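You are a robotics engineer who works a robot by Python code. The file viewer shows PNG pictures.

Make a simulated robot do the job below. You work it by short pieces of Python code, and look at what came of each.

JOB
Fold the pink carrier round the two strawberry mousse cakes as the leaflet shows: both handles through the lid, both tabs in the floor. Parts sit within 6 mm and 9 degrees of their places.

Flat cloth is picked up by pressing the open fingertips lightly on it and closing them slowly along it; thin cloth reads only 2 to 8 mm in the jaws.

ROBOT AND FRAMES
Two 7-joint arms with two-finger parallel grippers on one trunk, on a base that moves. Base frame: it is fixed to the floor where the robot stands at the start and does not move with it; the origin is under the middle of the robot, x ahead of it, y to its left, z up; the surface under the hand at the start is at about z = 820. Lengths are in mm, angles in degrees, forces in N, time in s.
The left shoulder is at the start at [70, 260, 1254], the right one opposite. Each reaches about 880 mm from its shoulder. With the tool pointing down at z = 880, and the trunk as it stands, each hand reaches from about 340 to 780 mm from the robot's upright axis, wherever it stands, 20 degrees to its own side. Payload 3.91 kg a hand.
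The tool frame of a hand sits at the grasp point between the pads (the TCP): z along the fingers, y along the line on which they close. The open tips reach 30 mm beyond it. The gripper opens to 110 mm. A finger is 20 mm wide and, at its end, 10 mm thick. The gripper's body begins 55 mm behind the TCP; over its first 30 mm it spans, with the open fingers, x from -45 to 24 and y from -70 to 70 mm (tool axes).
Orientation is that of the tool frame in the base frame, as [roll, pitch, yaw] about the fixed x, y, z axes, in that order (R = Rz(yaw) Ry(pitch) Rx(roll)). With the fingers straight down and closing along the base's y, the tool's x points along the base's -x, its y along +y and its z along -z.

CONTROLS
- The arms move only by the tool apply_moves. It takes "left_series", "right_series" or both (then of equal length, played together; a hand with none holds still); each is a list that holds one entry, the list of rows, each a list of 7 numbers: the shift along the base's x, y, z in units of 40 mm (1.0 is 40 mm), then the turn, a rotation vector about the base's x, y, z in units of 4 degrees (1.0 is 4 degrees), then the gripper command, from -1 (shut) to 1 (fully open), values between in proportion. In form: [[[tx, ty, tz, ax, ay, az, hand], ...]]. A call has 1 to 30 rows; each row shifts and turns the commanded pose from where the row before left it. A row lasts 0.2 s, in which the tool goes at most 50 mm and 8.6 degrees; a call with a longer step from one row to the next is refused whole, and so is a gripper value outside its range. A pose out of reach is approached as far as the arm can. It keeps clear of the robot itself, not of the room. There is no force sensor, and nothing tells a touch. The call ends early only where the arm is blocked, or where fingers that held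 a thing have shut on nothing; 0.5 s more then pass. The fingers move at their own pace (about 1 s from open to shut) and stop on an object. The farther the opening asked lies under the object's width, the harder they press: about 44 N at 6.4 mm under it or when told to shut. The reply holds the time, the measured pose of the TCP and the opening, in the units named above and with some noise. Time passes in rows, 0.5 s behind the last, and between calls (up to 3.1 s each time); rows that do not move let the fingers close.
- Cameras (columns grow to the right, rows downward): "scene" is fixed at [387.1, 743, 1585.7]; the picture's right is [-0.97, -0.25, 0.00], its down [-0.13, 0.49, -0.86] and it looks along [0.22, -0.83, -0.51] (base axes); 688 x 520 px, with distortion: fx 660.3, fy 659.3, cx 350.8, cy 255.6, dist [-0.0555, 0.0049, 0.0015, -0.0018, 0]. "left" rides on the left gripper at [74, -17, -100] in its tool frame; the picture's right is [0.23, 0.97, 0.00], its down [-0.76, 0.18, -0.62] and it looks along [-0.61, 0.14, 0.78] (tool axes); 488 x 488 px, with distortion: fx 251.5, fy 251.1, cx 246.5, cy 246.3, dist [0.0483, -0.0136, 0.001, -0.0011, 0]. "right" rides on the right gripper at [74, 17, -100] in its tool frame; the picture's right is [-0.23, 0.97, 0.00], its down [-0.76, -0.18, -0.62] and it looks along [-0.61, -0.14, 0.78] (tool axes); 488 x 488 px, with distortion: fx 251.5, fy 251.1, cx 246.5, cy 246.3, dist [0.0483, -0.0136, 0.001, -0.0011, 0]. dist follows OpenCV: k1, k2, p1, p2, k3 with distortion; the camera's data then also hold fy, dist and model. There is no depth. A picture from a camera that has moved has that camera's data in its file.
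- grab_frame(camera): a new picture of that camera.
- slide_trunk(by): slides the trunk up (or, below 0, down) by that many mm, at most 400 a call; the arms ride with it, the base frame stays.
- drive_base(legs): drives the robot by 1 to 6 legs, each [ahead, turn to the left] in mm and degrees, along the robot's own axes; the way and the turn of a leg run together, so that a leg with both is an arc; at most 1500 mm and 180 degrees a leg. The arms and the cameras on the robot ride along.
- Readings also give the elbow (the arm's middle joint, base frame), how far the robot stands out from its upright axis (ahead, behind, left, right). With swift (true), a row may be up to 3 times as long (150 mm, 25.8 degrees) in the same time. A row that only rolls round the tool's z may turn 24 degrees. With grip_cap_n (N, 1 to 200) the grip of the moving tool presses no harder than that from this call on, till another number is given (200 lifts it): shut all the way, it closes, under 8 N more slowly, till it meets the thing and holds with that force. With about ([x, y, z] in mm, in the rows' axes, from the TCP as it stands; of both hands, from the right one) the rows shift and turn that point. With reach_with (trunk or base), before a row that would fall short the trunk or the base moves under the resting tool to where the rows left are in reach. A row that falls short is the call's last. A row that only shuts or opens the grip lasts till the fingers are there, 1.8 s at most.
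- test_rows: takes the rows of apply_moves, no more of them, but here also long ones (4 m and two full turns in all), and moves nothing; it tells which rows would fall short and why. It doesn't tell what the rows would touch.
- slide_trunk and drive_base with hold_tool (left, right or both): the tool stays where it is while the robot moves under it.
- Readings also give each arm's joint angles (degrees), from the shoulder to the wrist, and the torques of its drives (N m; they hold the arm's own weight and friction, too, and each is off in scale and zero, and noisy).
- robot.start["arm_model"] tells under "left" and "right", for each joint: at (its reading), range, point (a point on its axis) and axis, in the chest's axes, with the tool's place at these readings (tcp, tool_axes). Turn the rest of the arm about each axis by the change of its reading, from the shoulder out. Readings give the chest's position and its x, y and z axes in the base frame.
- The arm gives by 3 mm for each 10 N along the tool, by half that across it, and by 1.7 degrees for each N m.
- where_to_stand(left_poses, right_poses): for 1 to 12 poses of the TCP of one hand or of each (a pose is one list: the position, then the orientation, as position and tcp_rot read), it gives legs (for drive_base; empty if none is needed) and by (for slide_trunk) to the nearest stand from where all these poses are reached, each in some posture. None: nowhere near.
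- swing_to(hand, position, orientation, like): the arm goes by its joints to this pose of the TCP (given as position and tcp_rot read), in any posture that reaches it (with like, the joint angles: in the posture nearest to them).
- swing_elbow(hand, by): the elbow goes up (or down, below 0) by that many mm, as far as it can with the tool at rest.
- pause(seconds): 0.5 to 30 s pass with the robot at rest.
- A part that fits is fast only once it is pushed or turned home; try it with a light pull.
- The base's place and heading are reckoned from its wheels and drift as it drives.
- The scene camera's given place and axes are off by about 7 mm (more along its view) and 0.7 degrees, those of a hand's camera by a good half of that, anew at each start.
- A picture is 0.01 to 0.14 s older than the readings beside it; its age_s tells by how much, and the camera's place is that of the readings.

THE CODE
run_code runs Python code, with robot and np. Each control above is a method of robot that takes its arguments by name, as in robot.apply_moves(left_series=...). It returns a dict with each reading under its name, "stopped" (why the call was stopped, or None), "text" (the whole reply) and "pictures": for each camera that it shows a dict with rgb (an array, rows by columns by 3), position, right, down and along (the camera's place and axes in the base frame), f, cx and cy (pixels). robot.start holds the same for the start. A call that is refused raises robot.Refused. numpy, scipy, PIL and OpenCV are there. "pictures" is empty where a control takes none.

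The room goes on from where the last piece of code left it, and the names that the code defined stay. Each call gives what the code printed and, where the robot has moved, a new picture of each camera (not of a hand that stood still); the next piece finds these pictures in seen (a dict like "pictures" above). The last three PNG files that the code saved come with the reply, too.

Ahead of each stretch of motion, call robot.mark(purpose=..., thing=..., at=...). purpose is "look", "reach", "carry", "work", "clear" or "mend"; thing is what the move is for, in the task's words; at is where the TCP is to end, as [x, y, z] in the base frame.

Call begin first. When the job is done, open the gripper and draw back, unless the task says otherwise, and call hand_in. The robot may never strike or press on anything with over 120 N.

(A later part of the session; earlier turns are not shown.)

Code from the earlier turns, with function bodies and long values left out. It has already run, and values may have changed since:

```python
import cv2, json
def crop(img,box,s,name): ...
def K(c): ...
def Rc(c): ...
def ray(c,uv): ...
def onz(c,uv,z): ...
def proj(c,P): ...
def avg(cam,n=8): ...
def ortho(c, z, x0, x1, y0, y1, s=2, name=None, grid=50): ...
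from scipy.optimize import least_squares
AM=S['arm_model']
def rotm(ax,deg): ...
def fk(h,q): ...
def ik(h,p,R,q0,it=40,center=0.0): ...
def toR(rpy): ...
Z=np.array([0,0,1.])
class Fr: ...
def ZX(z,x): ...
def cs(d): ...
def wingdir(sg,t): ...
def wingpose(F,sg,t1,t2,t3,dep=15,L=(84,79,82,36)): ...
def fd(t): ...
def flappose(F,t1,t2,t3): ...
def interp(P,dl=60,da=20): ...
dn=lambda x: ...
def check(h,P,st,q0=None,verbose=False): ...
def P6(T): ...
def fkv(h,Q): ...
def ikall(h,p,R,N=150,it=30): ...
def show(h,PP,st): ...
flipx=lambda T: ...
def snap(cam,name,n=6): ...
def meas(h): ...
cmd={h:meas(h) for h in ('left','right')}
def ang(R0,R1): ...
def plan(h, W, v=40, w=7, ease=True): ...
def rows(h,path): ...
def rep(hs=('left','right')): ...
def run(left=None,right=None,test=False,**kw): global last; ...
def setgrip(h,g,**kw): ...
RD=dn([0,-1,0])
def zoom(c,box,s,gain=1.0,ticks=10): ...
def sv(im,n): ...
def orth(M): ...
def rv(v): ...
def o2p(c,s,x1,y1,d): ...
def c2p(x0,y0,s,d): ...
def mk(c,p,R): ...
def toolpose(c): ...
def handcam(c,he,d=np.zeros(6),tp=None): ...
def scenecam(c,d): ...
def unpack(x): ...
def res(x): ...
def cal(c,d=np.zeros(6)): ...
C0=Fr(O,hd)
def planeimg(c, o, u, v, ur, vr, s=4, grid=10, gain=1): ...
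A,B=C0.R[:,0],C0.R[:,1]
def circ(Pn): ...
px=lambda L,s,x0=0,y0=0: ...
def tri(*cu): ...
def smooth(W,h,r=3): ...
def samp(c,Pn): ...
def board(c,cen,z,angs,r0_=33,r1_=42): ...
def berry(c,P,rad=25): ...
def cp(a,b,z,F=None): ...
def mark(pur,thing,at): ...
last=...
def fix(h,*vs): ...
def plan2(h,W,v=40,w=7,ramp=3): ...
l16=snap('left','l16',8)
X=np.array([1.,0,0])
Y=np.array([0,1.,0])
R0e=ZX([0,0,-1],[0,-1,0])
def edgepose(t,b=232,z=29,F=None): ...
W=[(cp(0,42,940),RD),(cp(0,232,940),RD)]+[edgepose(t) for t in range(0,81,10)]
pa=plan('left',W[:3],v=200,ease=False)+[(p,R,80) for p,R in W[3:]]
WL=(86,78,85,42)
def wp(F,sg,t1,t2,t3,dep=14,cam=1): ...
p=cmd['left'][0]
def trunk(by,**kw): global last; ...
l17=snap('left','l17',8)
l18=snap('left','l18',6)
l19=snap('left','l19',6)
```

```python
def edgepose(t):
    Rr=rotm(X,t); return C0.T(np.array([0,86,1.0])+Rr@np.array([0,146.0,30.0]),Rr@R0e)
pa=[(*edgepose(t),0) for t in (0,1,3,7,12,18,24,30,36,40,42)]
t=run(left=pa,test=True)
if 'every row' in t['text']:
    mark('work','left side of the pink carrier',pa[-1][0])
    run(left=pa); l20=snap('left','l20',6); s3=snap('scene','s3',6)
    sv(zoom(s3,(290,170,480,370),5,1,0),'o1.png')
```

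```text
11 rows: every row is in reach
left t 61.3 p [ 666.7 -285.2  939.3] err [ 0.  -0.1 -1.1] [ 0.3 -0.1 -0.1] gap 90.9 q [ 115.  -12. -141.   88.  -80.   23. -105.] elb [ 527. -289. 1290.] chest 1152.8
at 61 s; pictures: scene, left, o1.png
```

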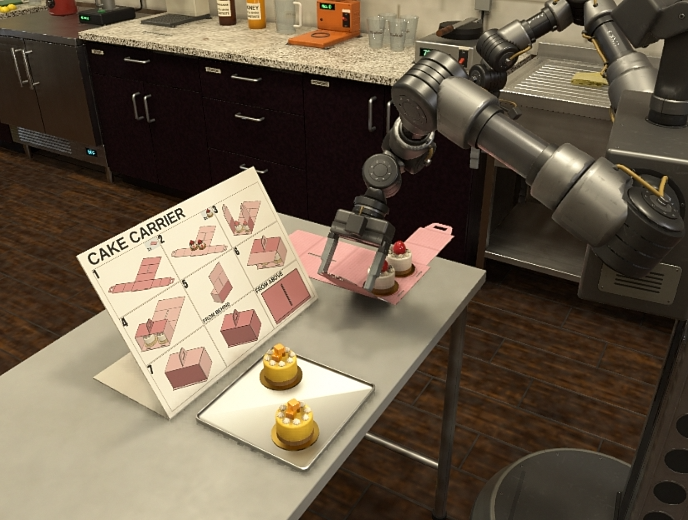

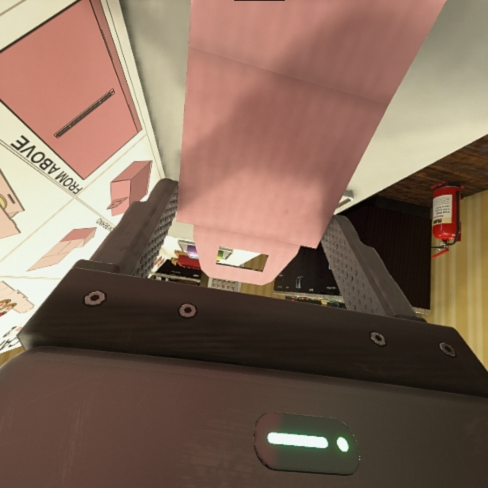

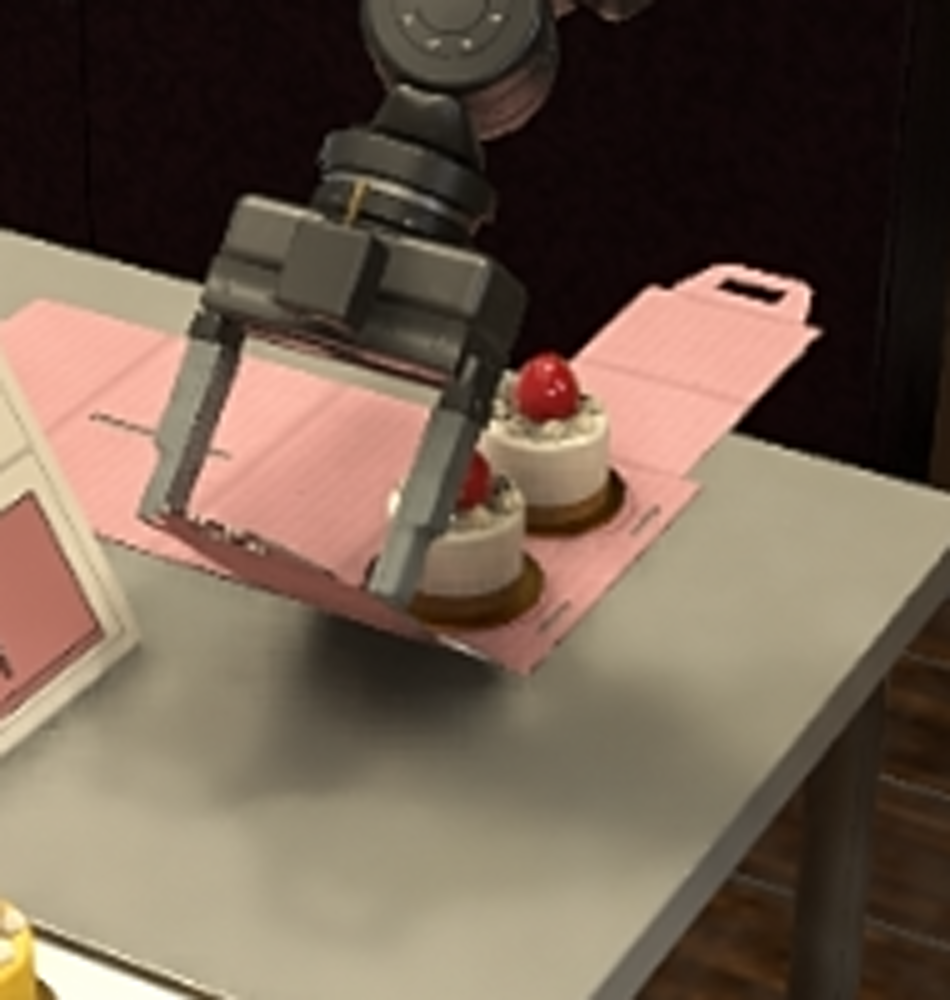

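```python
mark('clear','left side of the pink carrier',cmd['left'][0])
setgrip('left',110); l21=snap('left','l21',6); s4=snap('scene','s4',6)
HP=[(0,35),(7.5,35),(35,26),(42,20),(42,-20),(35,-26),(7.5,-35),(0,-35)]; HH=[(13,16.7),(29,16.7),(29,-16.7),(13,-16.7)]
BL=(47.5,79.5,96,79.5)
def model(F,l=(0,0,0),r=(0,0,0),k=(0,0,0)):
    M={'floor':[(-57,86,0),(-57,-86,0),(BL[0],-86,0),(BL[0],86,0)]}
    for s in (1,-1): M['slot%d'%s]=[(-46.2,s*31.5,0),(-46.2,s*59,0),(-49.6,s*59,0),(-49.6,s*31.5,0)]
    for n,sg,t in (('l',1,l),('r',-1,r)):
        p0=np.array([0,sg*WL[0],0]); p1=p0+WL[1]*wingdir(sg,t[0]); p2=p1+WL[2]*wingdir(sg,t[1]); w=45.7*X
        M[n+'wall']=[p0+w,p1+w,p1-w,p0-w]; M[n+'top']=[p1+w,p2+w,p2-w,p1-w]
        M[n+'han']=[p2+u*wingdir(sg,t[2])+v*X for u,v in HP]; M[n+'hole']=[p2+u*wingdir(sg,t[2])+v*X for u,v in HH]
    p=np.array([BL[0],0,0]); w=86*Y
    for n,L,t in zip(('back','lid','front'),BL[1:],k):
        q=p+L*fd(t); M[n]=[p+w,q+w,q-w,p-w]
        if n=='lid': M['slit']=[p+u*fd(t)+v*Y for u,v in [(11.5,3.4),(87.5,3.4),(87.5,-3.4),(11.5,-3.4)]]
        p=q
    return {n:F.p(np.array(v,float).reshape(1,-1,3))[0] if False else F.O+np.array(v,float)@F.R.T for n,v in M.items()}
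def overlay(c,M,box=None,s=2,gain=1,col=(0,255,0)):
    box=box or (0,0,c['rgb'].shape[1],c['rgb'].shape[0]); im=zoom(c,box,s,gain,0)
    for n,Pn in M.items():
        for a,b in zip(Pn,np.roll(Pn,-1,0)):
            L=a+(b-a)*np.linspace(0,1,12)[:,None]; q=(L-c['position'])@Rc(c).T; ok=(q[:,2]>5)&(np.hypot(q[:,0],q[:,1])<1.5*q[:,2])
            if ok.sum()>1:
                uv=(proj(c,L[ok])-box[:2]+.5)*s-.5
                cv2.polylines(im,[np.round(uv*16).astype(np.int32)],False,col,1,cv2.LINE_AA,4)
    return im
sv(np.hstack([overlay(cal(l20),model(C0,l=(42,42,42)),s=1.6),overlay(cal(l21),model(C0,l=(42,42,42)),s=1.6)]),'o2.png')
sv(overlay(cal(s4),model(C0,l=(42,42,42)),(290,170,480,370),5),'o1.png')
```

```text
left t 61.8 p [ 666.8 -285.4  939.2] err [ 0.1 -0.3 -1.2] [ 0.3 -0.3 -0.1] gap 109.7 q [ 115.  -12. -141.   88.  -80.   23. -105.] elb [ 528. -291. 1290.] chest 1152.9
at 62 s; pictures: scene, left, o2.png, o1.png
```

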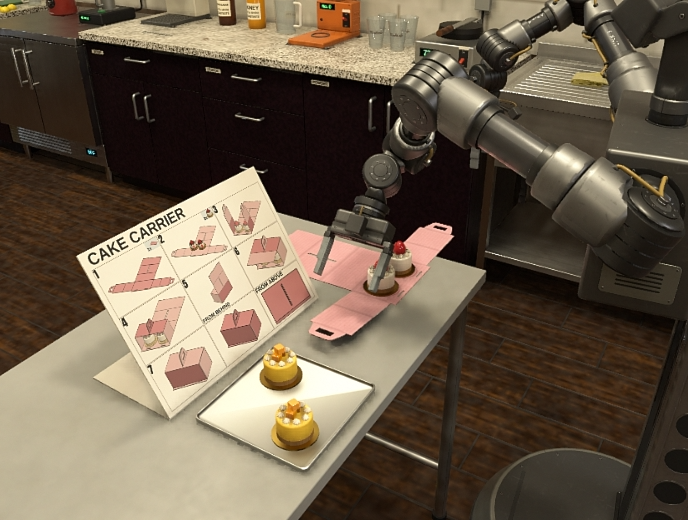

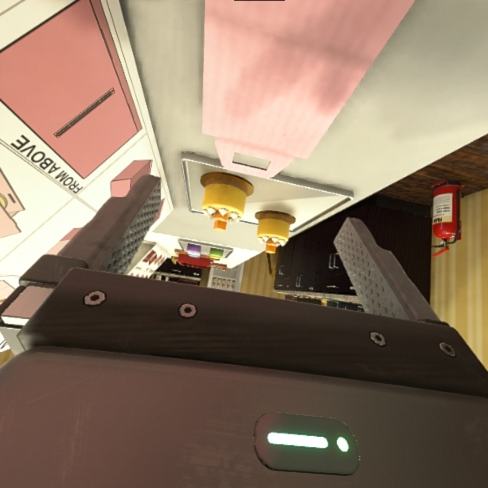

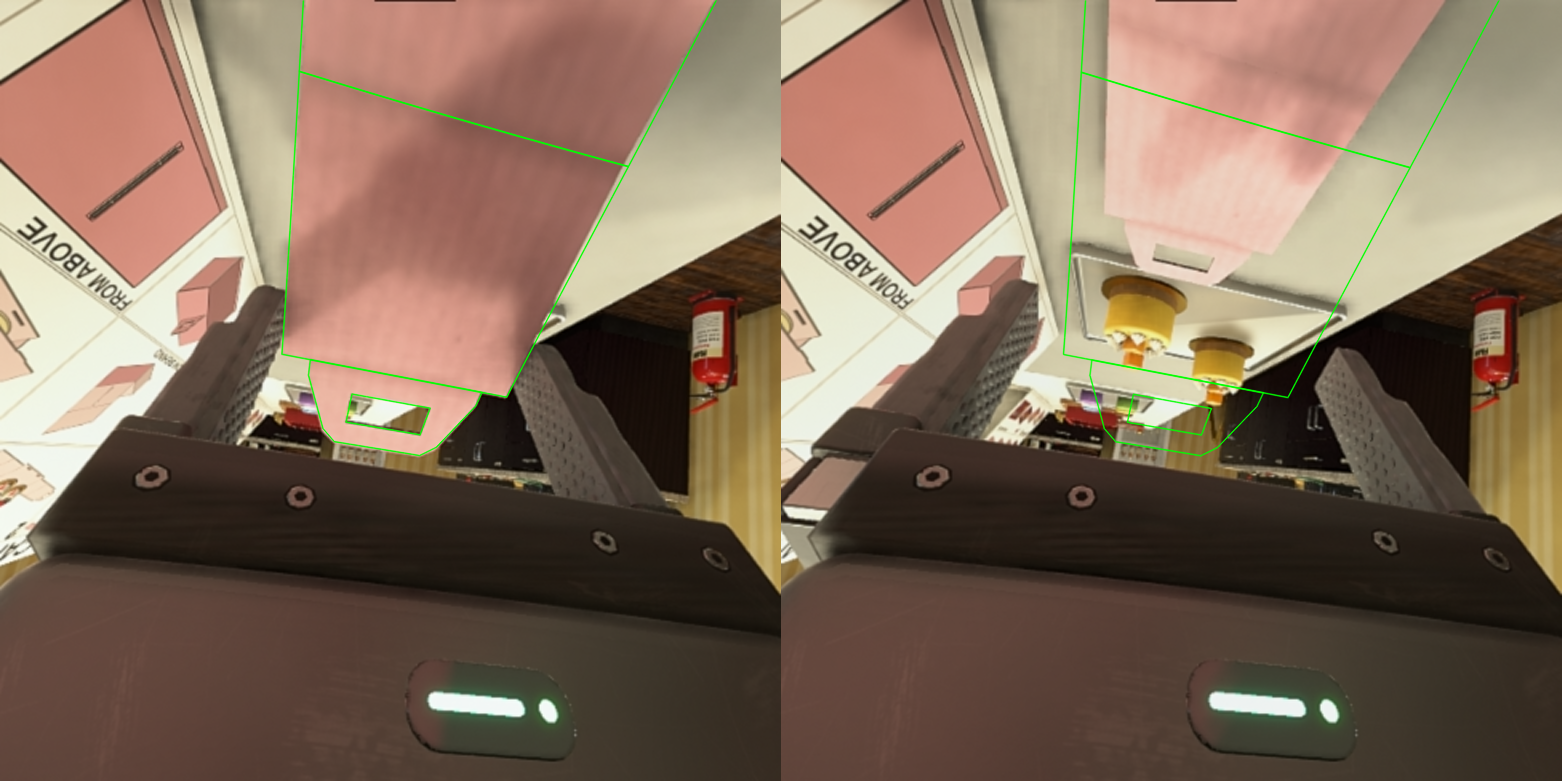

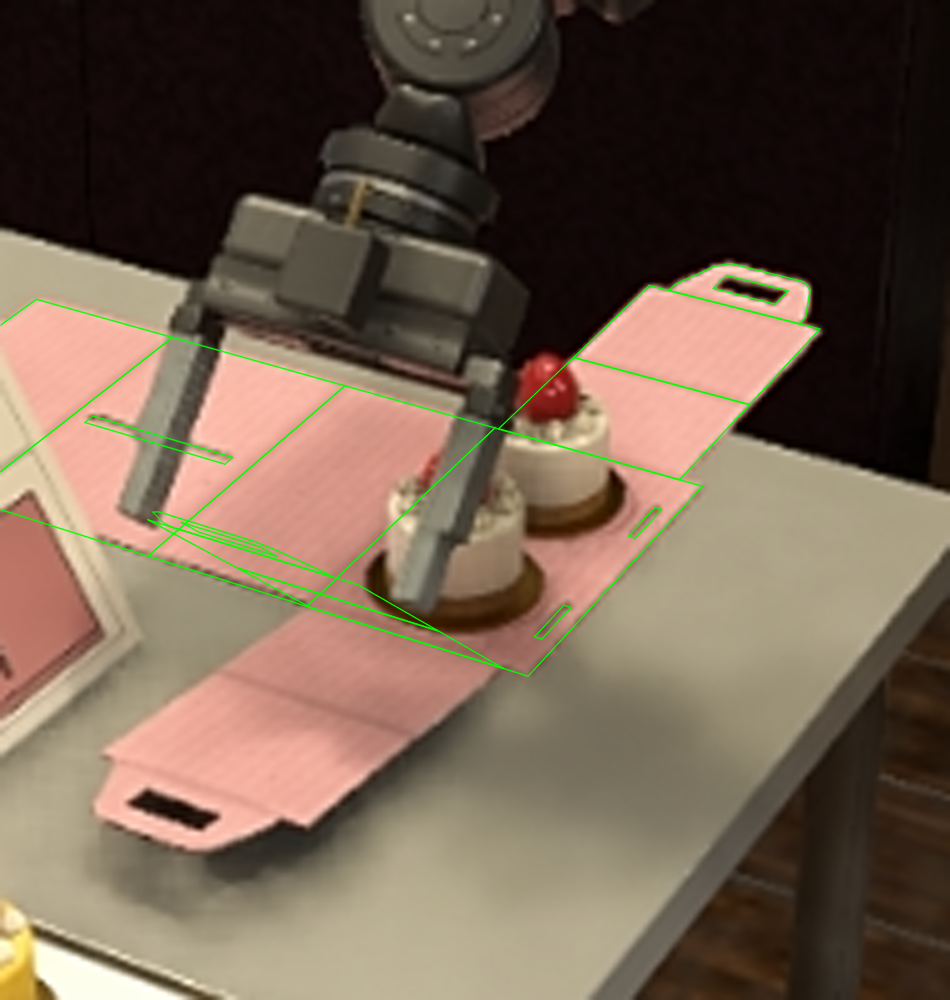

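```python
ST=dict(x=C0.O[0],y=C0.O[1],z=C0.O[2],h=C0.h,l0=10,l1=10,l2=10,r0=0,r1=0,r2=0,k0=0,k1=0,k2=0)
def FR(s): return Fr([s['x'],s['y'],s['z']],s['h'])
def mod(s): return model(FR(s),*[[s[n+str(i)] for i in range(3)] for n in 'lrk'])
def fitpts(s,free,ob,pri=None):
    # ob: list of (cam, part, index, uv); free: {name: prior sd}
    ks=list(free)
    def f(x):
        M=mod({**s,**dict(zip(ks,x))}); r=[(x[i]-s[k])/free[k] for i,k in enumerate(ks)]
        for c,n,i,uv in ob: r+=list((proj(c,M[n][i] if i is not None else M[n].mean(0))[0]-np.ravel(uv))/0.7)
        return np.array(r)
    o=least_squares(f,[s[k] for k in ks],loss='soft_l1'); sd=np.sqrt(np.diag(np.linalg.inv(o.jac.T@o.jac)))
    print({k:(round(float(v),1),round(float(e),1)) for k,v,e in zip(ks,o.x,sd)},'res',(o.fun[len(ks):]*0.7).round(1))
    return {**s,**dict(zip(ks,o.x))}
cs4=cal(s4); c21=cal(l21); q=lambda u,v:px((u,v),5,290,170); w=lambda u,v:px((u-781,v),1.6)
ST=fitpts(ST,dict(l0=20,l1=20,l2=20),[(cs4,'ltop',1,q(103,752)),(cs4,'ltop',2,q(307,828)),(cs4,'lhole',None,q(173,809)),(cs4,'ltop',0,q(221,667)),(cs4,'ltop',3,q(416,738)),(c21,'ltop',1,w(1104,213)),(c21,'ltop',2,w(1274,254)),(c21,'lhole',None,w(1183,258))])
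sv(np.hstack([overlay(cs4,mod(ST),(290,170,480,370),4.88),overlay(c21,mod(ST),s=2)]),'o1.png')
```

```text
{'l0': (11.0, 1.0), 'l1': (5.4, 1.0), 'l2': (7.6, 3.1)} res [-1.   1.5 -0.5  0.8 -0.6  1.8 -1.3  0.1 -0.3 -0.9  0.8  0.3 -0.7  0.4  0.4  0.5]
at 62 s; pictures: o1.png
```

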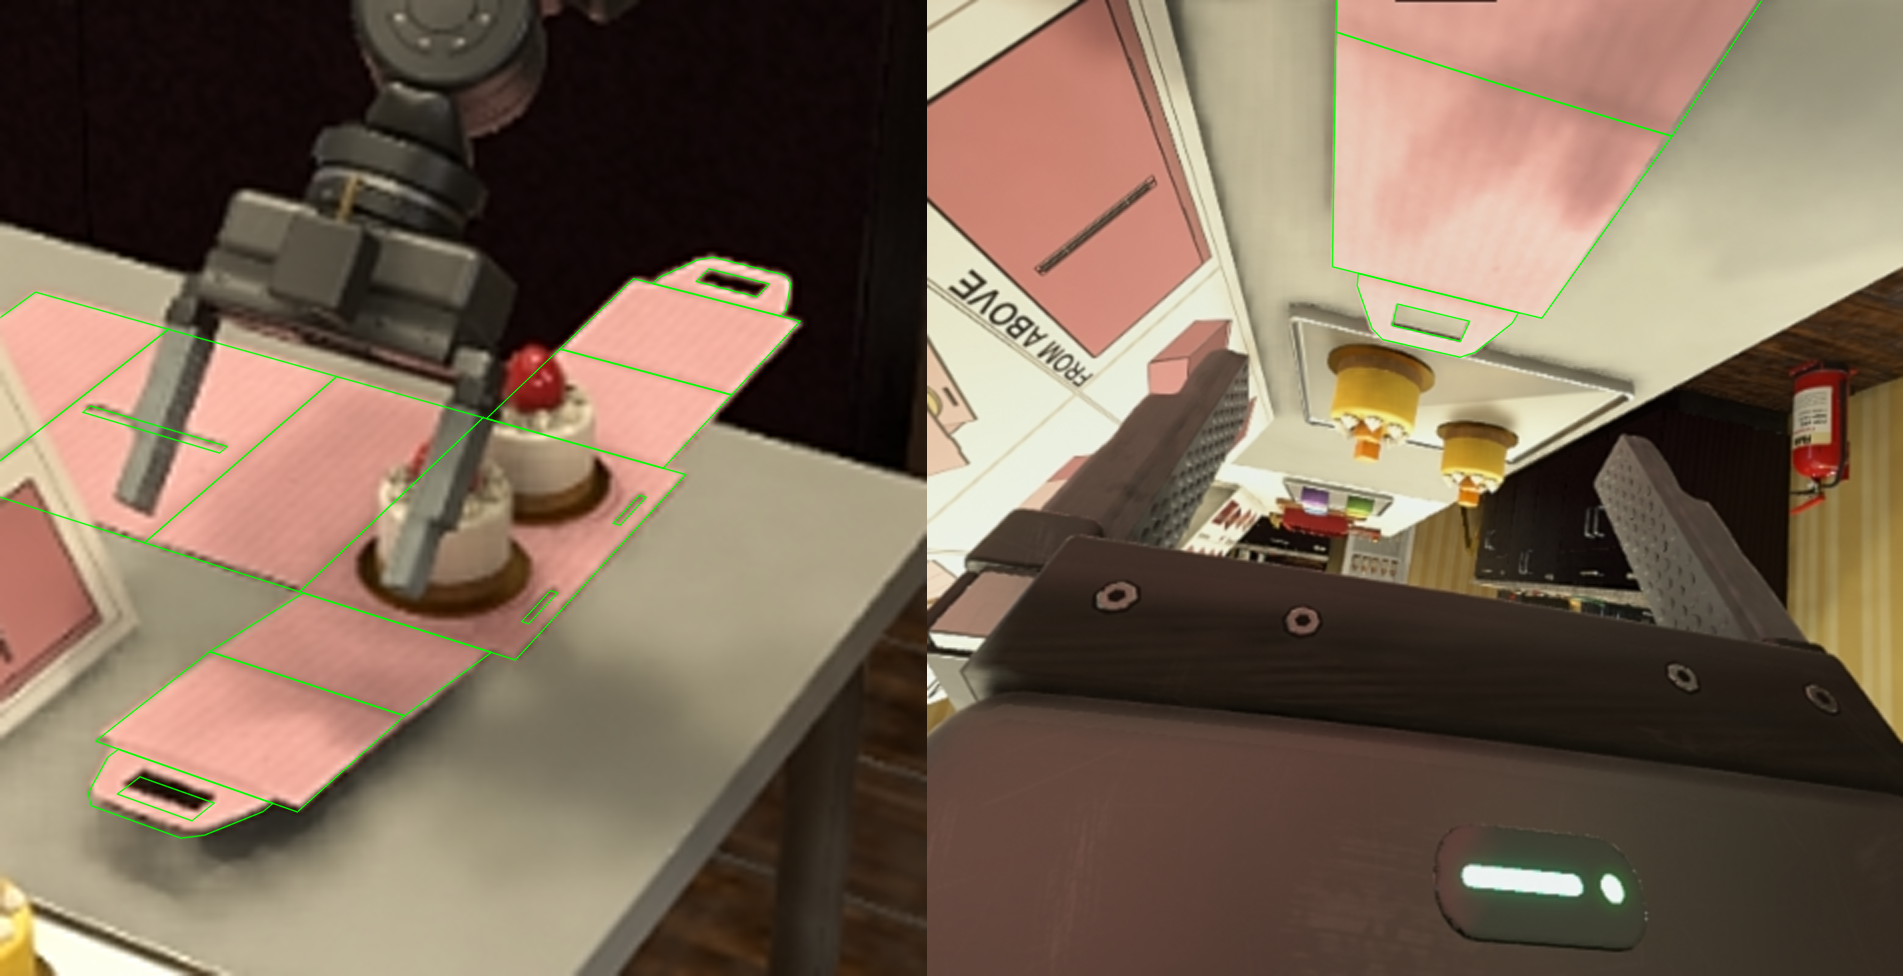

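```python
def hp(sg,t1,t2,t3,u): return np.array([0,sg*WL[0],1.0])+WL[1]*wingdir(sg,t1)+WL[2]*wingdir(sg,t2)+u*wingdir(sg,t3)
def frontpose(F,sg,t1,t2,t3,u=22,tip=-5,lean=0,pitch=0):
    # hand from the front; lean: turn in the handle's plane (90 = end-on); pitch: nose-down out of the plane
    d=wingdir(sg,t3); c,s=cs(lean); R=rotm(Y,pitch)@ZX(c*X-s*d,c*d+s*X)
    return F.T(hp(sg,t1,t2,t3,u)+tip*X-30*R[:,2],R)
def chest():
    ax=np.array(last['chest axes']); return np.array(last['chest position']),ax.T
def dp(h,PP,q0=None,dz=0,N=260,top=1):
    o,Rr=chest(); o=o+[0,0,dz]; r=AM[h]['range']; L=[]
    for T in PP:
        Q,P=ikall(h,Rr.T@(T[0]-o),Rr.T@T[1],N); k=np.abs(Q[:,6])<170; Q,P=Q[k],P[k]
        if not len(Q): print('none at',len(L)); return
        mg=np.minimum(Q-r[:,0],r[:,1]-Q).min(1); L.append((Q,P@Rr.T+o,mg))
    cost=300/(L[0][2]+3)+(0 if q0 is None else np.abs(L[0][0]-q0).max(1)*0.2); bk=[]
    for a,b in zip(L[:-1],L[1:]):
        D=(np.abs(a[0][:,None]-b[0][None]).max(2)/10)**2+cost[:,None]; bk.append(D.argmin(0)); cost=D.min(0)+300/(b[2]+3)
    i=cost.argmin(); idx=[i]
    for b in bk[::-1]: i=b[i]; idx.append(i)
    for (Q,P,mg),i in zip(L,idx[::-1]): print(mg[i].round(),Q[i].round(),'elbow(C0)',C0.inv(P[i,3]).round())
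    return [Q[i] for (Q,P,mg),i in zip(L,idx[::-1])]
C1=Fr(C0.O,C0.h-23)
for lean in (0,25,45):
    print('lean',lean)
    PL=[frontpose(C0,1,11,6,7,pitch=35,lean=lean),frontpose(C0,1,25,35,35,lean=lean),frontpose(C0,1,55,65,60,lean=lean),frontpose(C0,1,85,95,85,lean=lean),frontpose(C1,1,85,95,85,lean=lean),frontpose(C1,1,102,178,75,lean=lean),frontpose(C1,1,90,180,90,u=14,lean=10)]
    dp('left',PL)
```

```text
lean 0
15.0 [ 17.  35.  -9. 129. -69. -63.  -3.] elbow(C0) [-386.  412.   41.]
14.0 [  -6.   20.  -12.  130.    9.  -31. -112.] elbow(C0) [-503.  310.  -26.]
5.0 [  -1.  -18.   10.  139.  -24.  -47. -150.] elbow(C0) [-445.   83.  -29.]
4.0 [  50.   22.  -60.  139.  -79. -111.  -40.] elbow(C0) [-209.  337.  113.]
12.0 [  31.   36.  -54.  132.   18.  -45. -141.] elbow(C0) [-323.  412.   69.]
15.0 [  26.   23.  -74.  125.   47.  -36. -157.] elbow(C0) [-333.  330.   13.]
5.0 [  45.   26.  -95.  128.   63.  -52. -167.] elbow(C0) [-251.  357.   81.]
lean 25
25.0 [ 43.  68. -61. 119. -24. -18.  -3.] elbow(C0) [-397.  543.  223.]
15.0 [  72.   68. -116.  129.   33.  -29.  -60.] elbow(C0) [-366.  546.  269.]
2.0 [ 106.   47. -144.  142.   37.  -64.  -68.] elbow(C0) [-246.  484.  384.]
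3.0 [  90.   28. -116.  141.   44. -101. -107.] elbow(C0) [-154.  383.  319.]
11.0 [ 118.   33. -135.  133.   -4.  -52.  -51.] elbow(C0) [-201.  409.  467.]
12.0 [  91.   26. -127.  132.   22.  -65.  -76.] elbow(C0) [-147.  370.  319.]
15.0 [  94.    3. -131.  128.  -67. -100.   13.] elbow(C0) [-103.  229.  342.]
lean 45
40.0 [ 63.  69. -88. 104. -15.  16.  -4.] elbow(C0) [-374.  547.  261.]
23.0 [  93.   71. -123.  121.    4.   -6.  -39.] elbow(C0) [-371.  553.  324.]
9.0 [ 121.   50. -131.  135.  -24.  -32.  -17.] elbow(C0) [-281.  491.  450.]
10.0 [ 129.   12. -122.  134.  -61.  -30.   23.] elbow(C0) [-186.  278.  556.]
19.0 [ 125.   28. -126.  125.  -34.  -23.  -27.] elbow(C0) [-207.  378.  518.]
17.0 [ 110.   19. -123.  127.  -29.  -38.  -21.] elbow(C0) [-144.  328.  442.]
14.0 [  95.    2. -133.  128.  -65. -100.   13.] elbow(C0) [-103.  224.  348.]
at 62 s; pictures: none, as the robot has not moved
```

```python
def wingR(sg,t3,lean,pitch=0):
    d=wingdir(sg,t3); c,s=cs(lean); R=ZX(c*X-s*d,c*d+s*X); n=wingdir(sg,t3+90)   # n: inner (upper) face normal
    c,s=cs(pitch); return ZX(c*R[:,2]-s*n,R[:,0]), c*n+s*R[:,2]
def scoop(F,sg,tipP,t3,lean,pitch,g):
    R,n=wingR(sg,t3,lean,pitch); return (*F.T(np.array(tipP,float)-30*R[:,2]+n*g/2,R),g)
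bk=np.array([-0.82,0.57,0]); tip0=np.array([-12,272,13.5])
W=[(*C0.T([-45,270,135],ZX([0.2,-0.05,-1],[1,-0.1,0])),60),scoop(C0,1,tip0+bk*45+[0,0,45],3,35,40,36),scoop(C0,1,tip0+bk*32,3,35,40,36)]
pa=plan2('left',smooth(W,'left',25),v=36,w=8.2,ramp=2)
t=run(left=pa,test=True)
if 'every row' in t['text']:
    mark('reach','left handle of the pink carrier',pa[-1][0])
    run(left=pa); l22=snap('left','l22',6); s5=snap('scene','s5',6)
    sv(np.hstack([overlay(cal(s5),mod(ST),(290,200,480,400),4.88),overlay(cal(l22),mod(ST),s=2)]),'o1.png')
```

```text
24 rows: every row is in reach
left t 67.2 p [ 651.5 -156.6  866.1] err [-1.8 -0.5 -0.2] [ 0.4  0.3 -0.1] gap 37.7 q [  95.   70. -123.  121.  -15.  -15.   -7.] elb [ 415.  178. 1145.] chest 1150.9
at 67 s; pictures: scene, left, o1.png
```

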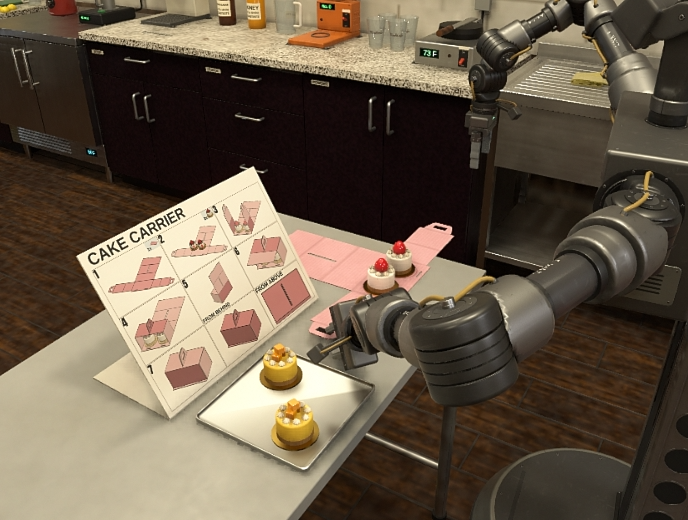

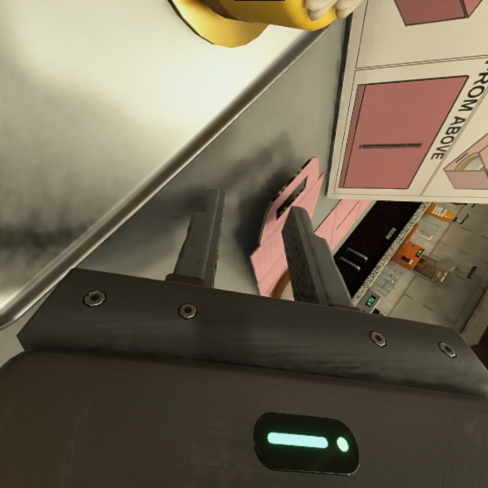

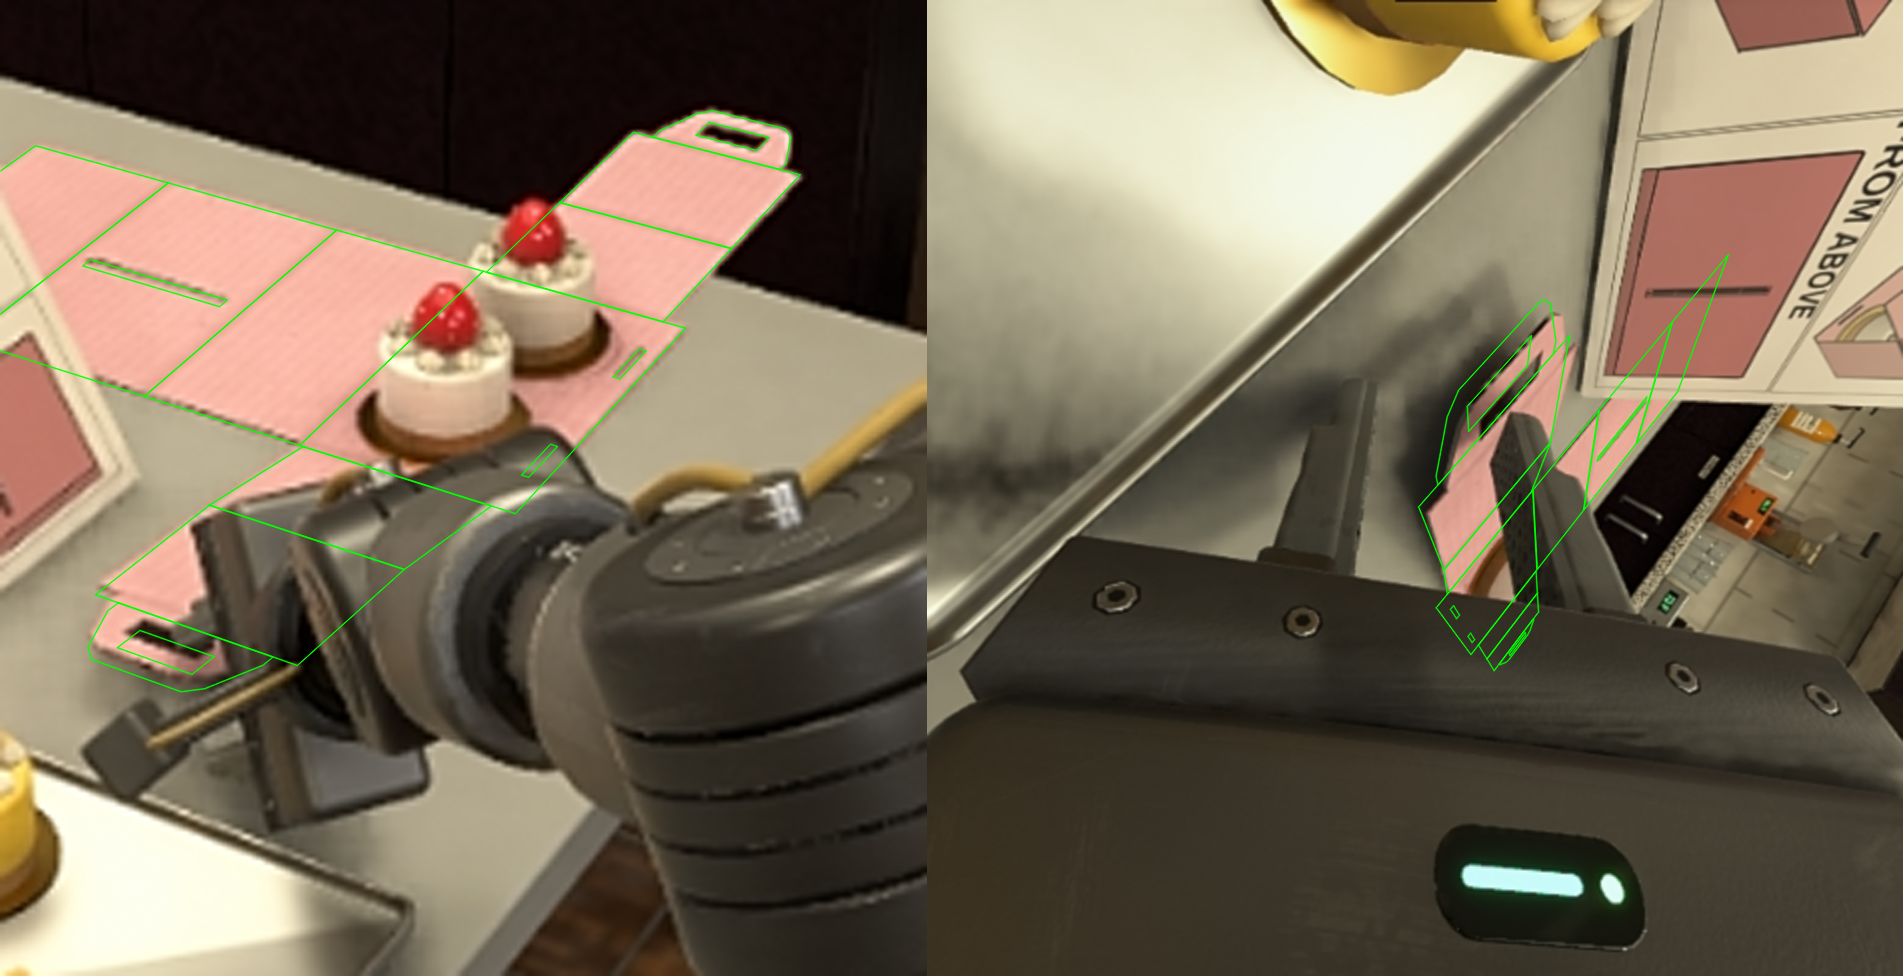

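```python
c22=cal(l22); cs5=cal(s5); w=lambda u,v:px((u-927,v),2); q=lambda u,v:px((u,v),4.88,290,200)
ST=fitpts(ST,dict(l0=2,l1=3,l2=3),[(c22,'ltop',1,w(1578,343)),(c22,'ltop',2,w(1426,515)),(c22,'lhan',3,w(1555,315)),(cs5,'ltop',1,q(101,587)),(cs5,'lhole',None,q(170,641))])
print(hp(1,ST['l0'],ST['l1'],ST['l2'],22))
def ltip(t,u,a): return hp(1,*t,u)+a*X
W=[scoop(C0,1,[-8,269,13.5],3,35,40,36),
   scoop(C0,1,ltip((13,16,17),22,-6)-[0,0,12],12,37,30,36),
   scoop(C0,1,ltip((20,27,29),22,-4)-[0,0,4],27,42,12,32),
   scoop(C0,1,ltip((28,38,40),20,-2),40,50,0,24)]
pa=plan2('left',smooth(W,'left',8),v=16,w=6,ramp=2)
t=run(left=pa,test=True)
if 'every row' in t['text']:
    mark('work','left side of the pink carrier',pa[-1][0])
    run(left=pa); l23=snap('left','l23',6); s6=snap('scene','s6',6)
    ST.update(l0=28,l1=38,l2=40)
    sv(np.hstack([overlay(cal(s6),mod(ST),(290,200,480,400),4.88),overlay(cal(l23),mod(ST),s=2)]),'o1.png')
```

```text
{'l0': (18.4, 1.7), 'l1': (1.2, 1.7), 'l2': (9.7, 1.1)} res [-0.5 -0.1  0.6 -0.2  0.3 -1.8 -0.6 -0.5 -0.3 -0.2]
[  0.         266.68691621  31.06388722]
11 rows: every row is in reach
left t 70.0 p [ 666.1 -209.1  946.8] err [0.4 0.3 0.6] [ 0.3 -0.1 -0.3] gap 22.9 q [  98.   68. -119.  122.   -9.   -6.  -35.] elb [ 424.  173. 1162.] chest 1153.9
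at 70 s; pictures: scene, left, o1.png
```

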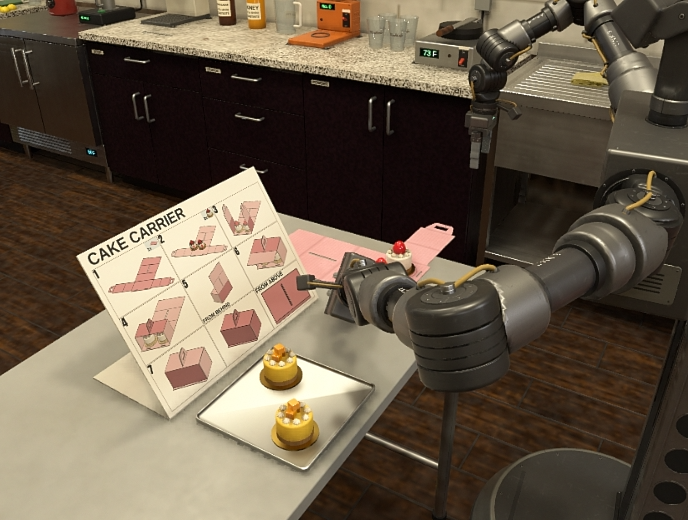

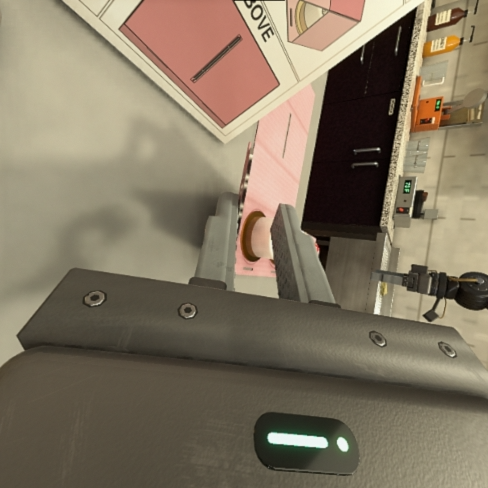

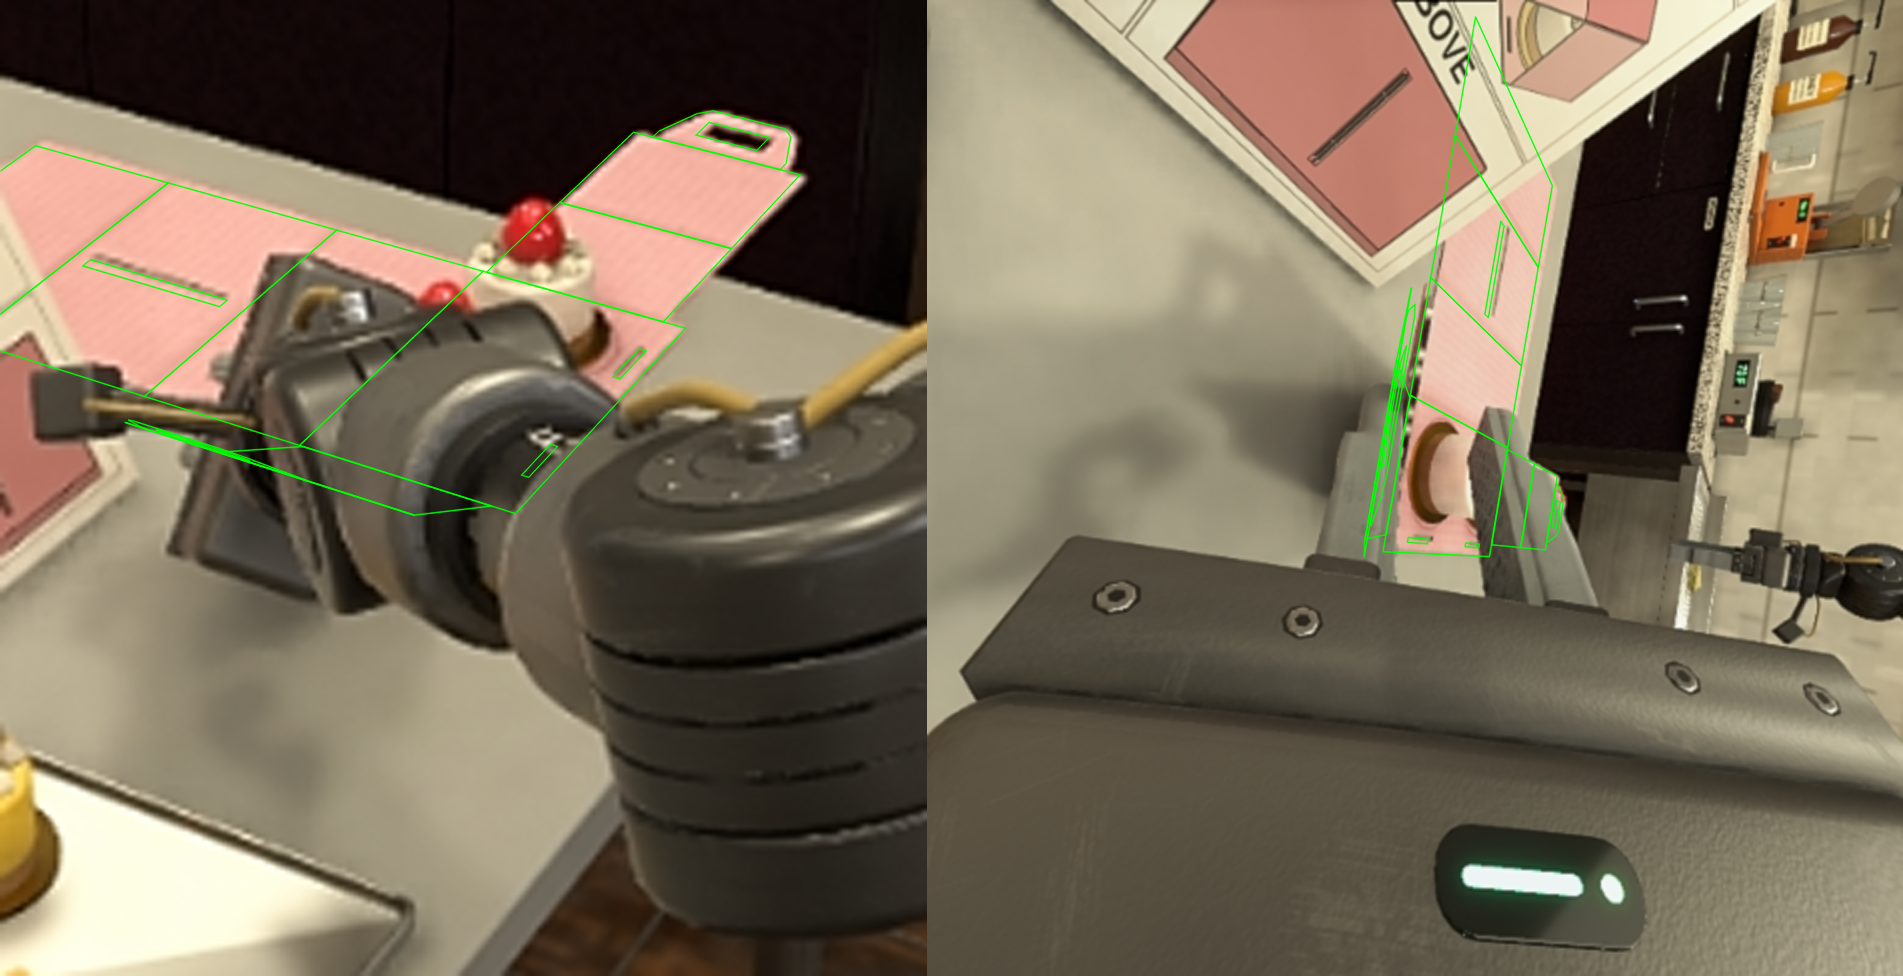

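```python
setgrip('left',0); l24=snap('left','l24',6); s7=snap('scene','s7',6)
ST.update(l0=31,l1=42,l2=40)
sv(np.hstack([zoom(cal(l24),(170,90,320,300),5,1.2,10),overlay(cal(l24),mod(ST),(170,90,320,300),5)]),'o1.png')
sv(zoom(s7,(280,210,470,320),8),'o2.png')
C1=Fr(C0.O,C0.h-23)
def flapP(F,t1,t2,t3,u=22,ov=18,lean=0):
    p=np.array([BL[0],-86+ov,1.])+BL[1]*fd(t1)+BL[2]*fd(t2)+u*fd(t3); c,s=cs(lean)
    R=ZX(c*Y+s*fd(t3),-fd(t3)); return F.T(p-30*R[:,2],R)
for lean in (40,60):
    print('lean',lean)
    PR=[frontpose(C0,-1,0,0,0,lean=lean),frontpose(C0,-1,25,35,35,lean=lean),frontpose(C1,-1,55,65,60,lean=lean),frontpose(C1,-1,85,95,85,lean=lean),frontpose(C1,-1,102,178,75,lean=lean)]+[flapP(C1,*t) for t in [(0,0,0),(45,45,45),(90,90,90),(90,135,135),(90,180,180),(90,180,225),(90,180,270)]]
    dp('right',PR)
```

```text
left t 71.6 p [ 665.1 -210.1  947.6] err [-0.6 -0.7  1.4] [ 0.3 -0.2 -0.3] gap 0.9 q [  98.   69. -119.  122.   -9.   -6.  -35.] elb [ 424.  171. 1162.] chest 1153.9
lean 40
none at 2
lean 60
none at 2
at 72 s; pictures: scene, left, o1.png, o2.png
```

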